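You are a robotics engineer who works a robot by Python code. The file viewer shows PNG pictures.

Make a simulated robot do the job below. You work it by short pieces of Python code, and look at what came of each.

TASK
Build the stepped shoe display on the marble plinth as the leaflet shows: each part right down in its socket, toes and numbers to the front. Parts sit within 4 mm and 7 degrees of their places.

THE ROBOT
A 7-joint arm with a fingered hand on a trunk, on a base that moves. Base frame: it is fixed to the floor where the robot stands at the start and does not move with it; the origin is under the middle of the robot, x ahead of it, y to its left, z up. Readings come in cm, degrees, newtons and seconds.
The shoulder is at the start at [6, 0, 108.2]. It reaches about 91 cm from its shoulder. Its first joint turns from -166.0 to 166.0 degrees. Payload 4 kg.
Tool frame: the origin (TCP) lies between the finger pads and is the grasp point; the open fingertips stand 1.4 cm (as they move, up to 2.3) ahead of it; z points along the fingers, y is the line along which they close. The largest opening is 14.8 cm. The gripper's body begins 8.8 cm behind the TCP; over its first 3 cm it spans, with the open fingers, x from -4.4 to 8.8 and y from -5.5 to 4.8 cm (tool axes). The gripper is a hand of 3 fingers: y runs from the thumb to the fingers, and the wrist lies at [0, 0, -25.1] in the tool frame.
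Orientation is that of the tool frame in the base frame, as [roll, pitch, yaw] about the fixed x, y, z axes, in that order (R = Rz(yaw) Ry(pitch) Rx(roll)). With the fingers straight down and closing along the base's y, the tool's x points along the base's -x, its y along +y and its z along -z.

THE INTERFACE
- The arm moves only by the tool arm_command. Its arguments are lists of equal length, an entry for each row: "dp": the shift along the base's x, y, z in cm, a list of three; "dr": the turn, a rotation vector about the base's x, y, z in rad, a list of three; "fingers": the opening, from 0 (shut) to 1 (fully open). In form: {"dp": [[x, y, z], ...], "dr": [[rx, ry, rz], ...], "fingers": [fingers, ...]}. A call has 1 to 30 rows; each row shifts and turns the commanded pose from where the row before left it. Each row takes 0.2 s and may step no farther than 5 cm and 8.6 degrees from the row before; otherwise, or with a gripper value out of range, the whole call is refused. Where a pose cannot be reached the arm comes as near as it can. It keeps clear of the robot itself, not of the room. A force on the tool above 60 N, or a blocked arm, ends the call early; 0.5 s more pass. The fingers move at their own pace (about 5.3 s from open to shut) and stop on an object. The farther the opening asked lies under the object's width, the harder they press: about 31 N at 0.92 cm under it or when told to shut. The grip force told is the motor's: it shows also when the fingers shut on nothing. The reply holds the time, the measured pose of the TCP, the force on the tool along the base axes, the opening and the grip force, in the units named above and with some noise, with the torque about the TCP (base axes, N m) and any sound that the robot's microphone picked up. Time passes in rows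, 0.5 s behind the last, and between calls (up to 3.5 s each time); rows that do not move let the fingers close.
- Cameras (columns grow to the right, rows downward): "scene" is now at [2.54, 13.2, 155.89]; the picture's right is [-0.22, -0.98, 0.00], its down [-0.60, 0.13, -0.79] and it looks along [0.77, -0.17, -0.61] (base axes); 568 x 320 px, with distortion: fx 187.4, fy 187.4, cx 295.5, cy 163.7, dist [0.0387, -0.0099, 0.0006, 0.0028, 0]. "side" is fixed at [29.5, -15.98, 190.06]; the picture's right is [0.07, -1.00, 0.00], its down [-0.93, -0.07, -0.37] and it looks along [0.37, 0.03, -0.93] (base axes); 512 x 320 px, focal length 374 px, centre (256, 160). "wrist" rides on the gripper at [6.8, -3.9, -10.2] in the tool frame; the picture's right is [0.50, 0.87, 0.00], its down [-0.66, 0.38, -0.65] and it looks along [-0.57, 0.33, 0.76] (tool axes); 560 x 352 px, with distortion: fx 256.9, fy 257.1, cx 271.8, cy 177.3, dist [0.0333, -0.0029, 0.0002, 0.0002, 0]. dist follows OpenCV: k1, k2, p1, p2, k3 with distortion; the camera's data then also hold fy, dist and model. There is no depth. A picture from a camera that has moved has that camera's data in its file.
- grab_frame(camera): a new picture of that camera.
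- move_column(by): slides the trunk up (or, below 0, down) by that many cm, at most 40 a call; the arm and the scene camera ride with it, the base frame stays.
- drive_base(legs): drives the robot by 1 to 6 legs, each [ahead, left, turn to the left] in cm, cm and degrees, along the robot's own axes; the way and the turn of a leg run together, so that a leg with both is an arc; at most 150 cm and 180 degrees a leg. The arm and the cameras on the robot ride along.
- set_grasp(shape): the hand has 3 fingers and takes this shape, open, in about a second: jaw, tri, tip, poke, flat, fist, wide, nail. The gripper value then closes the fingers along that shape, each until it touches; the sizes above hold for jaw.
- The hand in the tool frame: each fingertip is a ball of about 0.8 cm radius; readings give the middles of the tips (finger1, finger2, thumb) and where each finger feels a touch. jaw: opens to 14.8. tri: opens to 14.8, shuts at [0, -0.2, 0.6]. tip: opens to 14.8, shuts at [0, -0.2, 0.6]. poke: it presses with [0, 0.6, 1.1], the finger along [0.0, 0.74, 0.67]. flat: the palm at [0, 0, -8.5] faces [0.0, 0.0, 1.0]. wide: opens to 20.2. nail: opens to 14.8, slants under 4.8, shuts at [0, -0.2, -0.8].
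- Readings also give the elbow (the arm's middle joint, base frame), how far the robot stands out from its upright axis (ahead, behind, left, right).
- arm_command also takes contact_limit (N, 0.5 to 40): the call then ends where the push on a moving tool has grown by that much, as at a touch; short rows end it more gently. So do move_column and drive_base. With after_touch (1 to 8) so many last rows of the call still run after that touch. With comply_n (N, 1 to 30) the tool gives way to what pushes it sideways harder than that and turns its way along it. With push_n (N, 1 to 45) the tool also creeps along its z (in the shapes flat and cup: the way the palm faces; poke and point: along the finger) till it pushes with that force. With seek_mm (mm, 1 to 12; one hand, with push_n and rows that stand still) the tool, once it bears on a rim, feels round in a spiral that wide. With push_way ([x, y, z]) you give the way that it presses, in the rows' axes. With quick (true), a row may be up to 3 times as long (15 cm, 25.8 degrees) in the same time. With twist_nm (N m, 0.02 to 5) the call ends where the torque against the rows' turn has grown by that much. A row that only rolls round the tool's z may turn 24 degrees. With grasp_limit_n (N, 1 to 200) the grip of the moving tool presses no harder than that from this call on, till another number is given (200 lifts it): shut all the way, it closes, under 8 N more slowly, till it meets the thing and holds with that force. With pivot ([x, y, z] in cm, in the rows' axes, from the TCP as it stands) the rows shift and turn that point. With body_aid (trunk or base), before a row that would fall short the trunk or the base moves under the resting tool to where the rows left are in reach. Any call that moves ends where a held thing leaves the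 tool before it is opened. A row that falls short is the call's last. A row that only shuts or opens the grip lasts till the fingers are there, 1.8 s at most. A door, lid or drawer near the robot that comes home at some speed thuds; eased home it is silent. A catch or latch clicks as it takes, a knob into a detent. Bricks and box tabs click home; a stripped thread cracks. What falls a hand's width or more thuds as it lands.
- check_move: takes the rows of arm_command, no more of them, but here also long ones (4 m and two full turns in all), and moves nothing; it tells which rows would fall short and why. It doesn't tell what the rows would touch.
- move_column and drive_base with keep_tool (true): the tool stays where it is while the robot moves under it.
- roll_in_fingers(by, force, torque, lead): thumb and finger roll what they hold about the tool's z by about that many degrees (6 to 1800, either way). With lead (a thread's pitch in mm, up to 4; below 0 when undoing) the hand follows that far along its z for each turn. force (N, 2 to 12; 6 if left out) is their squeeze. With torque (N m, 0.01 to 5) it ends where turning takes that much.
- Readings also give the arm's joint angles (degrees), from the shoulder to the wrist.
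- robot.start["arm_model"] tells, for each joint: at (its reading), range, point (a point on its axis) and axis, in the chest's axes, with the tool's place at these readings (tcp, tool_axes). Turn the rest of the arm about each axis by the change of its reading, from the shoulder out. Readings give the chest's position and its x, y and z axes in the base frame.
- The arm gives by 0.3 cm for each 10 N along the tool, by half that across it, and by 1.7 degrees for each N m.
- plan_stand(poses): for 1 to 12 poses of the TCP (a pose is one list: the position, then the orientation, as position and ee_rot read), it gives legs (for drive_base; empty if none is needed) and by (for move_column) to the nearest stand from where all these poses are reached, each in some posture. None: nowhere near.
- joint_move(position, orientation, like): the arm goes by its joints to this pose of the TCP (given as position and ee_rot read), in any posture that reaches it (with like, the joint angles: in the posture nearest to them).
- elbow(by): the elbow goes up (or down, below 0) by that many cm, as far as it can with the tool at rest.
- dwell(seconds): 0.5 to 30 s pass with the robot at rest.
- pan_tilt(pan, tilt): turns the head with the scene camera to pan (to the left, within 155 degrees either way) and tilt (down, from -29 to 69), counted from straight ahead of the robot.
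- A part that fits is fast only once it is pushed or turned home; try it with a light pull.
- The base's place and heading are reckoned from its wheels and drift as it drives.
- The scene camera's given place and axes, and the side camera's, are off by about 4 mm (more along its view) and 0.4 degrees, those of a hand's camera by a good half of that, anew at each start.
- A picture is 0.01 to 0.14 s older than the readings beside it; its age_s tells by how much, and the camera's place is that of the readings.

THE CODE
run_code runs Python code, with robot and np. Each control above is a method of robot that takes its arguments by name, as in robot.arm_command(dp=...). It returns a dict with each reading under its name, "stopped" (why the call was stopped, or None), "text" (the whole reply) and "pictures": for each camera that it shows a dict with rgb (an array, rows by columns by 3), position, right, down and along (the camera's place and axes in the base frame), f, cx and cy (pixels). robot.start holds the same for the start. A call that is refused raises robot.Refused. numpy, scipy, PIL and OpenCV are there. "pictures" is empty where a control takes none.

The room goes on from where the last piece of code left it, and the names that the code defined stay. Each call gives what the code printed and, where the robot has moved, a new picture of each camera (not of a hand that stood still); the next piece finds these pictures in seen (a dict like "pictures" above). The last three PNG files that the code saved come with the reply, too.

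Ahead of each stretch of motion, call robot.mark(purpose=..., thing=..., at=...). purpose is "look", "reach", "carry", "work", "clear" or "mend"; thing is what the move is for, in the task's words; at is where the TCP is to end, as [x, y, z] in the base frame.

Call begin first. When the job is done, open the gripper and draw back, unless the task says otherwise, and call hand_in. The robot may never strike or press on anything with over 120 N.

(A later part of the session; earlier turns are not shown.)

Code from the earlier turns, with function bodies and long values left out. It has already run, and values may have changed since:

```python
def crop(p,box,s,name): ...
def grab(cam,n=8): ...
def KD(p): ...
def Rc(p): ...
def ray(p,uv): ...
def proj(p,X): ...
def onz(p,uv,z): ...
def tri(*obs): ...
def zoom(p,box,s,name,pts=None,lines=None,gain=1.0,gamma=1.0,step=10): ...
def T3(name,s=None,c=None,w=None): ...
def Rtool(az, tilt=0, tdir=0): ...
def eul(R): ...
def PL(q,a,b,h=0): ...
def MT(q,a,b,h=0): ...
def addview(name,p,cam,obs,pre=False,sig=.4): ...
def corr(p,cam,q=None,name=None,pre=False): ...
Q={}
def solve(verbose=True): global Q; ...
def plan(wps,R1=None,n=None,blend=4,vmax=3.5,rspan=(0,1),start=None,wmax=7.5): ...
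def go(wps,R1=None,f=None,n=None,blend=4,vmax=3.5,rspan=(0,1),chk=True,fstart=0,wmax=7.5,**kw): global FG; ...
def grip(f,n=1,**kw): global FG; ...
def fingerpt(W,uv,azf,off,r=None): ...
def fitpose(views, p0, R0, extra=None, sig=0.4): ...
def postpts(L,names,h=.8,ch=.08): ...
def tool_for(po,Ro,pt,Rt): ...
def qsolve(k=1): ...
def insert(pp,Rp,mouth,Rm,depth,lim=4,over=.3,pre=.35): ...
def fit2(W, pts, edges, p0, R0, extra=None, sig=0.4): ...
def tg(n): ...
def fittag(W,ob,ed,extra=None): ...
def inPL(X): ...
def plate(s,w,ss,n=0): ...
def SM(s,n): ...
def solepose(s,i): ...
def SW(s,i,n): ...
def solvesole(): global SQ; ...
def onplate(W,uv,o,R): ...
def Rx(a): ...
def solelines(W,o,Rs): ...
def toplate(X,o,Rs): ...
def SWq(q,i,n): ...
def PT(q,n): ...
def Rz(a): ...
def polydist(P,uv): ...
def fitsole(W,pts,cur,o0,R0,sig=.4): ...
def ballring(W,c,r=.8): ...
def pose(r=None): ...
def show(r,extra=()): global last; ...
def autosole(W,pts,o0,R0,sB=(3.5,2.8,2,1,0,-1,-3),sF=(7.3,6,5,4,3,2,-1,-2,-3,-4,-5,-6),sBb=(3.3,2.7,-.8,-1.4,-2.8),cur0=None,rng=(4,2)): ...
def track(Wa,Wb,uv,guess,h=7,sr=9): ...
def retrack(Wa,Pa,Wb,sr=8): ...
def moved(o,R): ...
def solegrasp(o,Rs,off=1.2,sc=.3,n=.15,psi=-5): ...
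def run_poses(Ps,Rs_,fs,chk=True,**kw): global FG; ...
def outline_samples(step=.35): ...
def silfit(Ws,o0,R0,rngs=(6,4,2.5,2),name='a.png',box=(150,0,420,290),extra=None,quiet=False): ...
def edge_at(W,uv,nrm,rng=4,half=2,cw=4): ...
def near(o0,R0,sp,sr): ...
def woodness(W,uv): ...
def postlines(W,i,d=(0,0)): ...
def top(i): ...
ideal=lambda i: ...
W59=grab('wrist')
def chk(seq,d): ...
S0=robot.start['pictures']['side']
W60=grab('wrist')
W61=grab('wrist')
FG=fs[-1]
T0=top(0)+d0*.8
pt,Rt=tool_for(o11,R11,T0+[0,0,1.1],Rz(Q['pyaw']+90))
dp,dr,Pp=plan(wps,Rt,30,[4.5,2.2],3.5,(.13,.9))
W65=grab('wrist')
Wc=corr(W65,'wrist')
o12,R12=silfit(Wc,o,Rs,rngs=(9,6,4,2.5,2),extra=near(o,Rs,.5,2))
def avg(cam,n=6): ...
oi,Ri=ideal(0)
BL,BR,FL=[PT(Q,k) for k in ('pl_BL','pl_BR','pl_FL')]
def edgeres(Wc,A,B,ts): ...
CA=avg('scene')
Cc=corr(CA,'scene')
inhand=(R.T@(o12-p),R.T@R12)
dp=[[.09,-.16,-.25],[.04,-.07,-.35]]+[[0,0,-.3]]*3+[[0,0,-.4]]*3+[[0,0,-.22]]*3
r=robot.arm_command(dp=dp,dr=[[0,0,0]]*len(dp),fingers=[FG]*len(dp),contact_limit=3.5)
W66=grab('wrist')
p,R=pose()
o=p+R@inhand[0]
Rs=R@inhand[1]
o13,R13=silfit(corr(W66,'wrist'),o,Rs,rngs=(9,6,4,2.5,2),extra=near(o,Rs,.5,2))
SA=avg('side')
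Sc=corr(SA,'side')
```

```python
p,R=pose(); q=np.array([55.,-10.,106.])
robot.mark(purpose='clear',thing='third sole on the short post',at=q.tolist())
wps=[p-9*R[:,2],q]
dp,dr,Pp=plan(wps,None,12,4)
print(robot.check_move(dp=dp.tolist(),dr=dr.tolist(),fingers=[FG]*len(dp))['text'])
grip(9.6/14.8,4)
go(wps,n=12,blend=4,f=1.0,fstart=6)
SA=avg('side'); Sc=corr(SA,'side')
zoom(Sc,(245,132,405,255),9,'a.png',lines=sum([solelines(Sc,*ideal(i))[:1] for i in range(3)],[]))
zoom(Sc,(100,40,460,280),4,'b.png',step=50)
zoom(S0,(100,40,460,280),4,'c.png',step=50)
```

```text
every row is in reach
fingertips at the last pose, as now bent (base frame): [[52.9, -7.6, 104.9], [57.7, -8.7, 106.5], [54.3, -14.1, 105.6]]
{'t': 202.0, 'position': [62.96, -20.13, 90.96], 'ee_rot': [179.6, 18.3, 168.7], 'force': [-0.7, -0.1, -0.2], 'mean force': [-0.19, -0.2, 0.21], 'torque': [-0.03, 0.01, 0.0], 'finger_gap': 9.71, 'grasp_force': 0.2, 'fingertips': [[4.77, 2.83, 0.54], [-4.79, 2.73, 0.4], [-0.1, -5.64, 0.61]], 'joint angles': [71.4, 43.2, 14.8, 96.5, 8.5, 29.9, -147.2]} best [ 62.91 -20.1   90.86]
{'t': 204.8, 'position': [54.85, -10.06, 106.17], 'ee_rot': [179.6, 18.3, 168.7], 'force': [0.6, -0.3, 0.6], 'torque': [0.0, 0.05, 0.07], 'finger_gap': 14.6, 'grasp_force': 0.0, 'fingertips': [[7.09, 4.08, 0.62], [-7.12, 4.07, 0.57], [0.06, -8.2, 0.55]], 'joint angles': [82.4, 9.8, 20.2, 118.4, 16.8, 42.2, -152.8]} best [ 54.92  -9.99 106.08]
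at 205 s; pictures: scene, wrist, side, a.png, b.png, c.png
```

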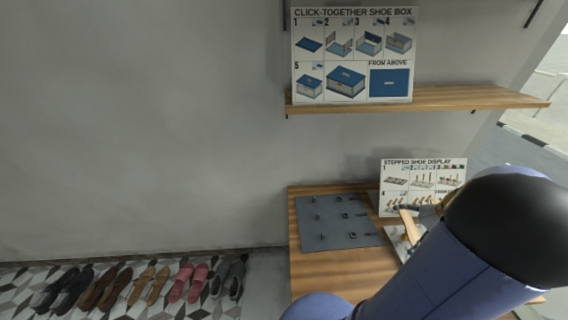

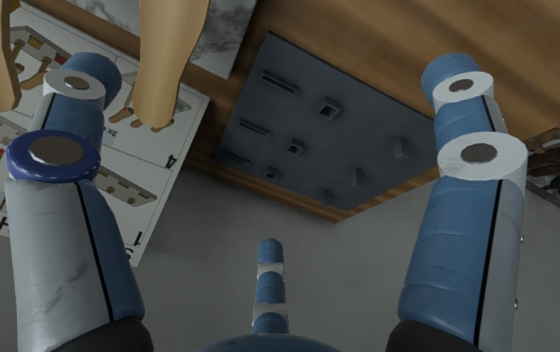

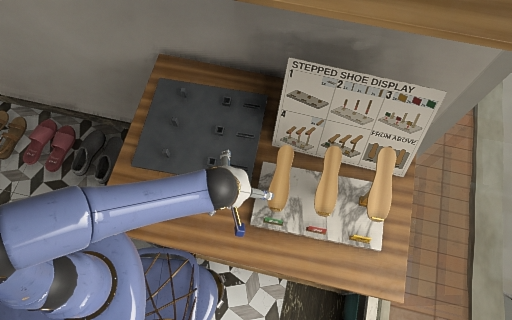

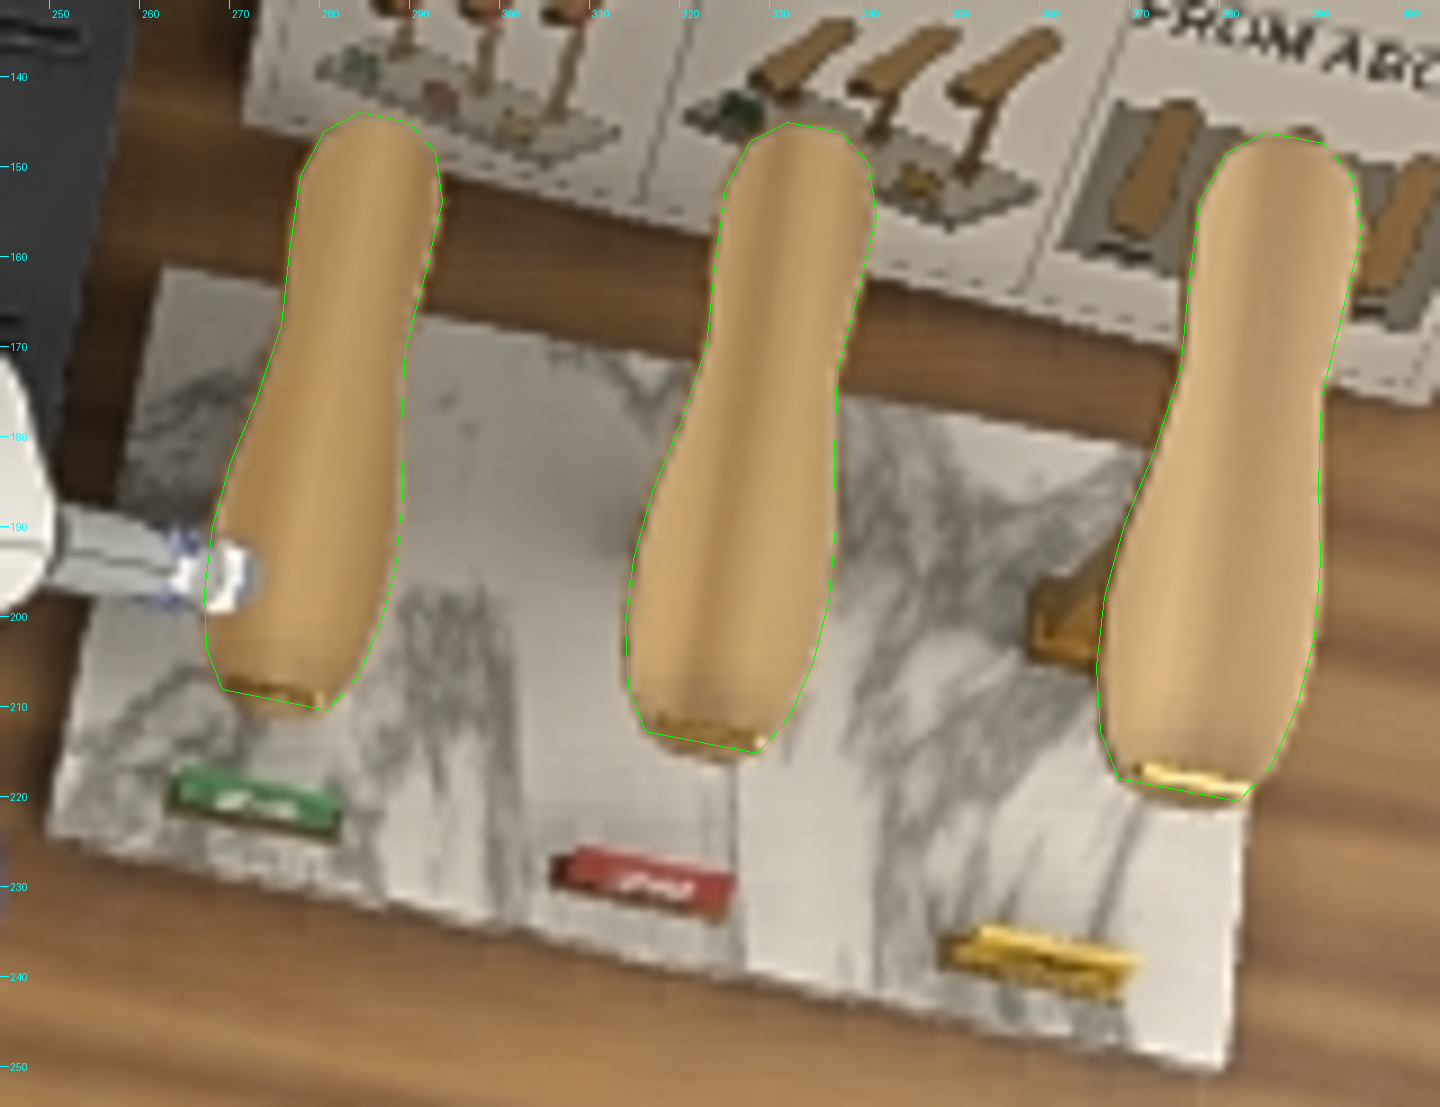

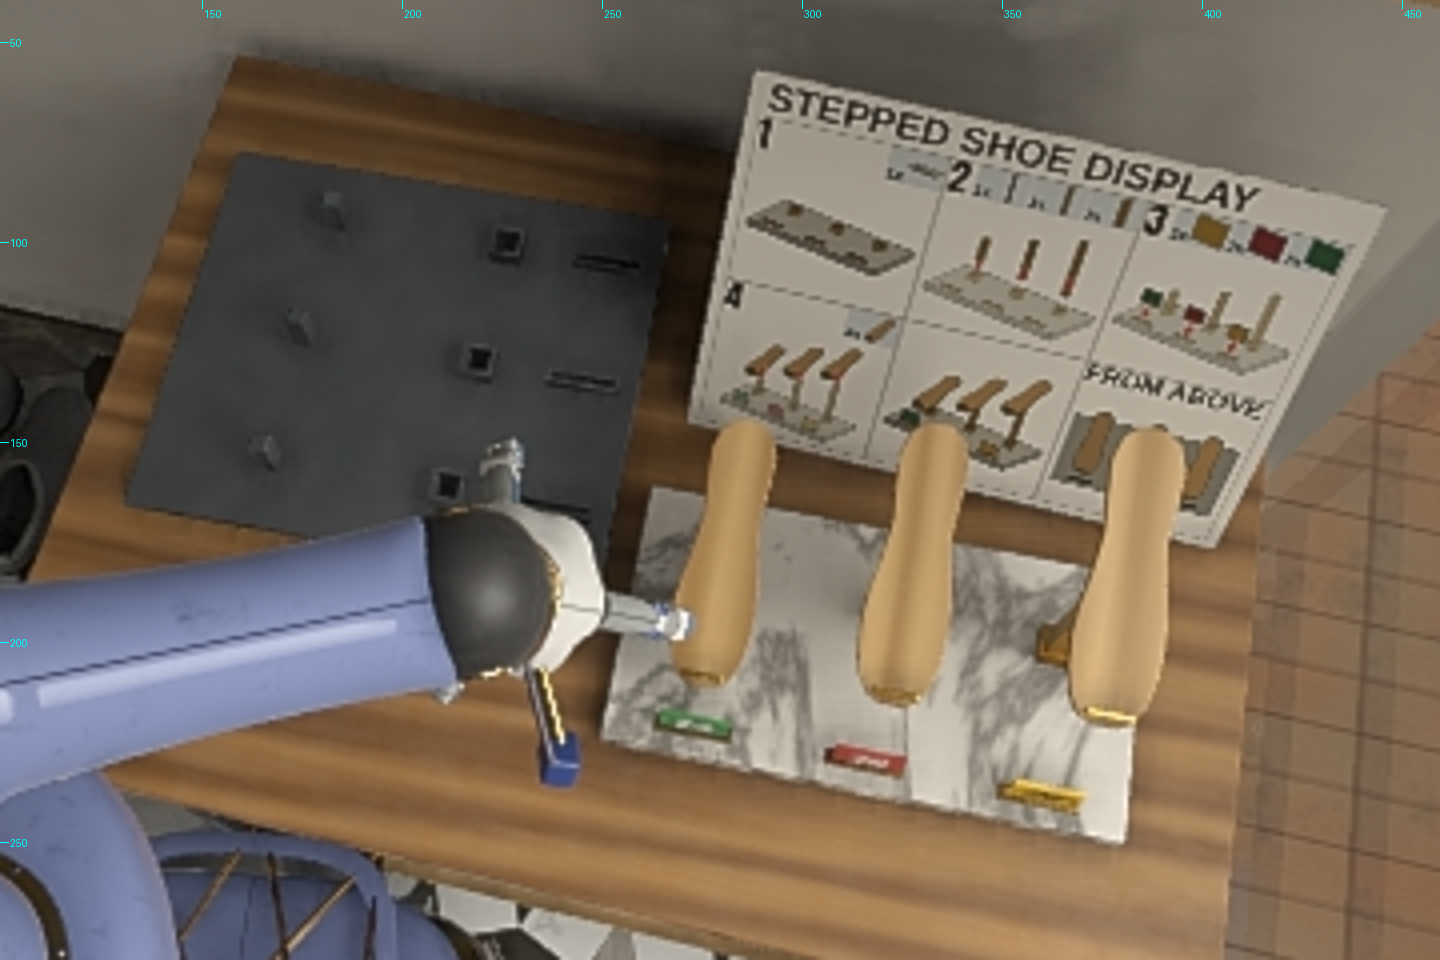

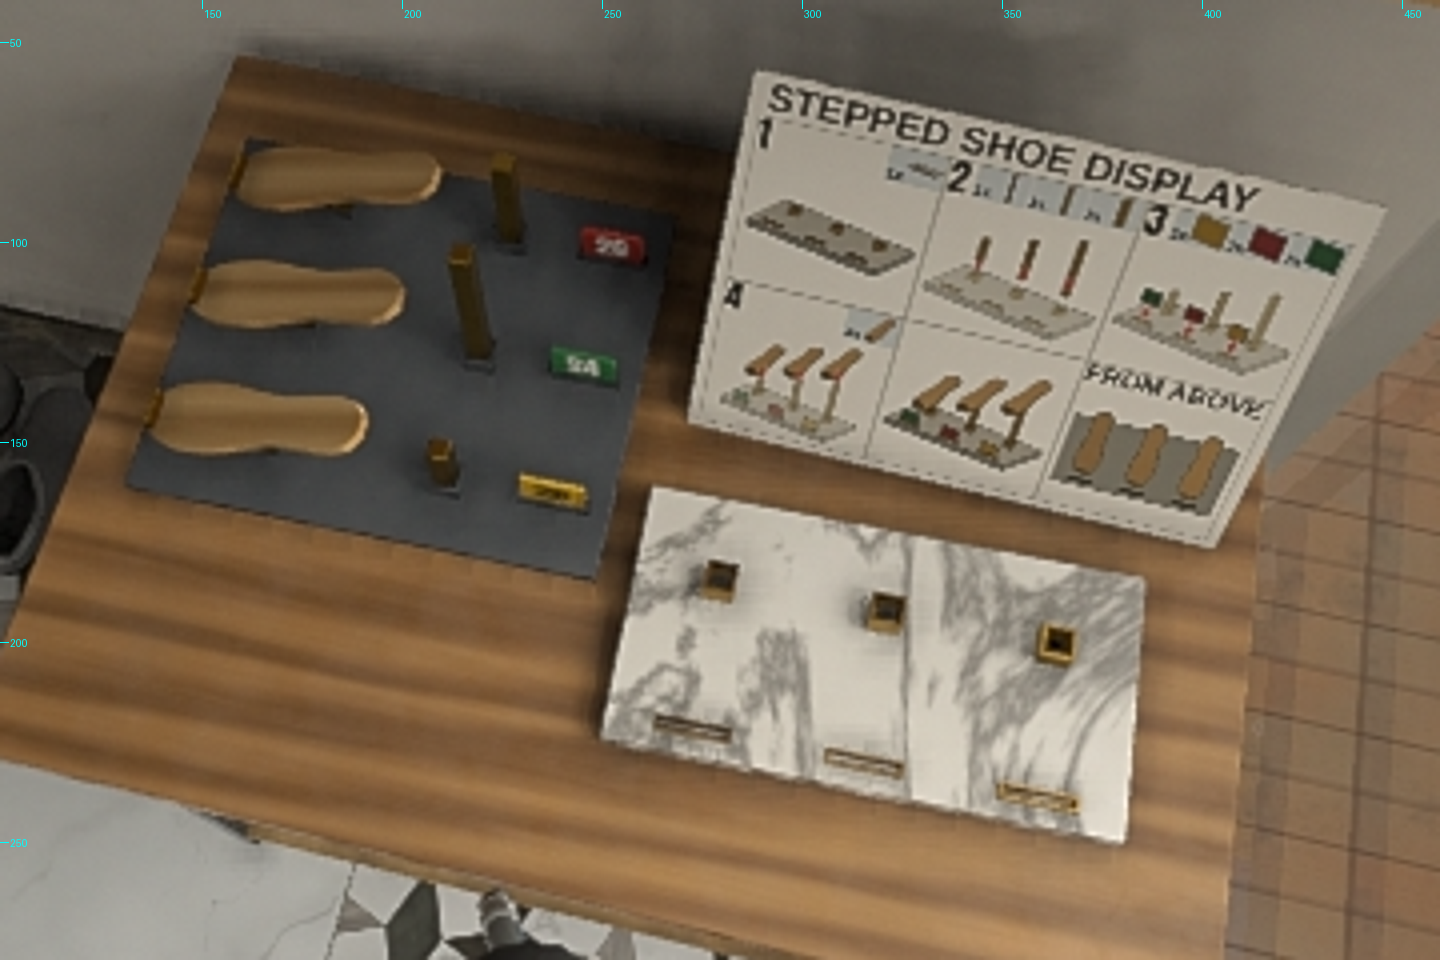

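Request:
hand_in()

```text
Handed in.
```

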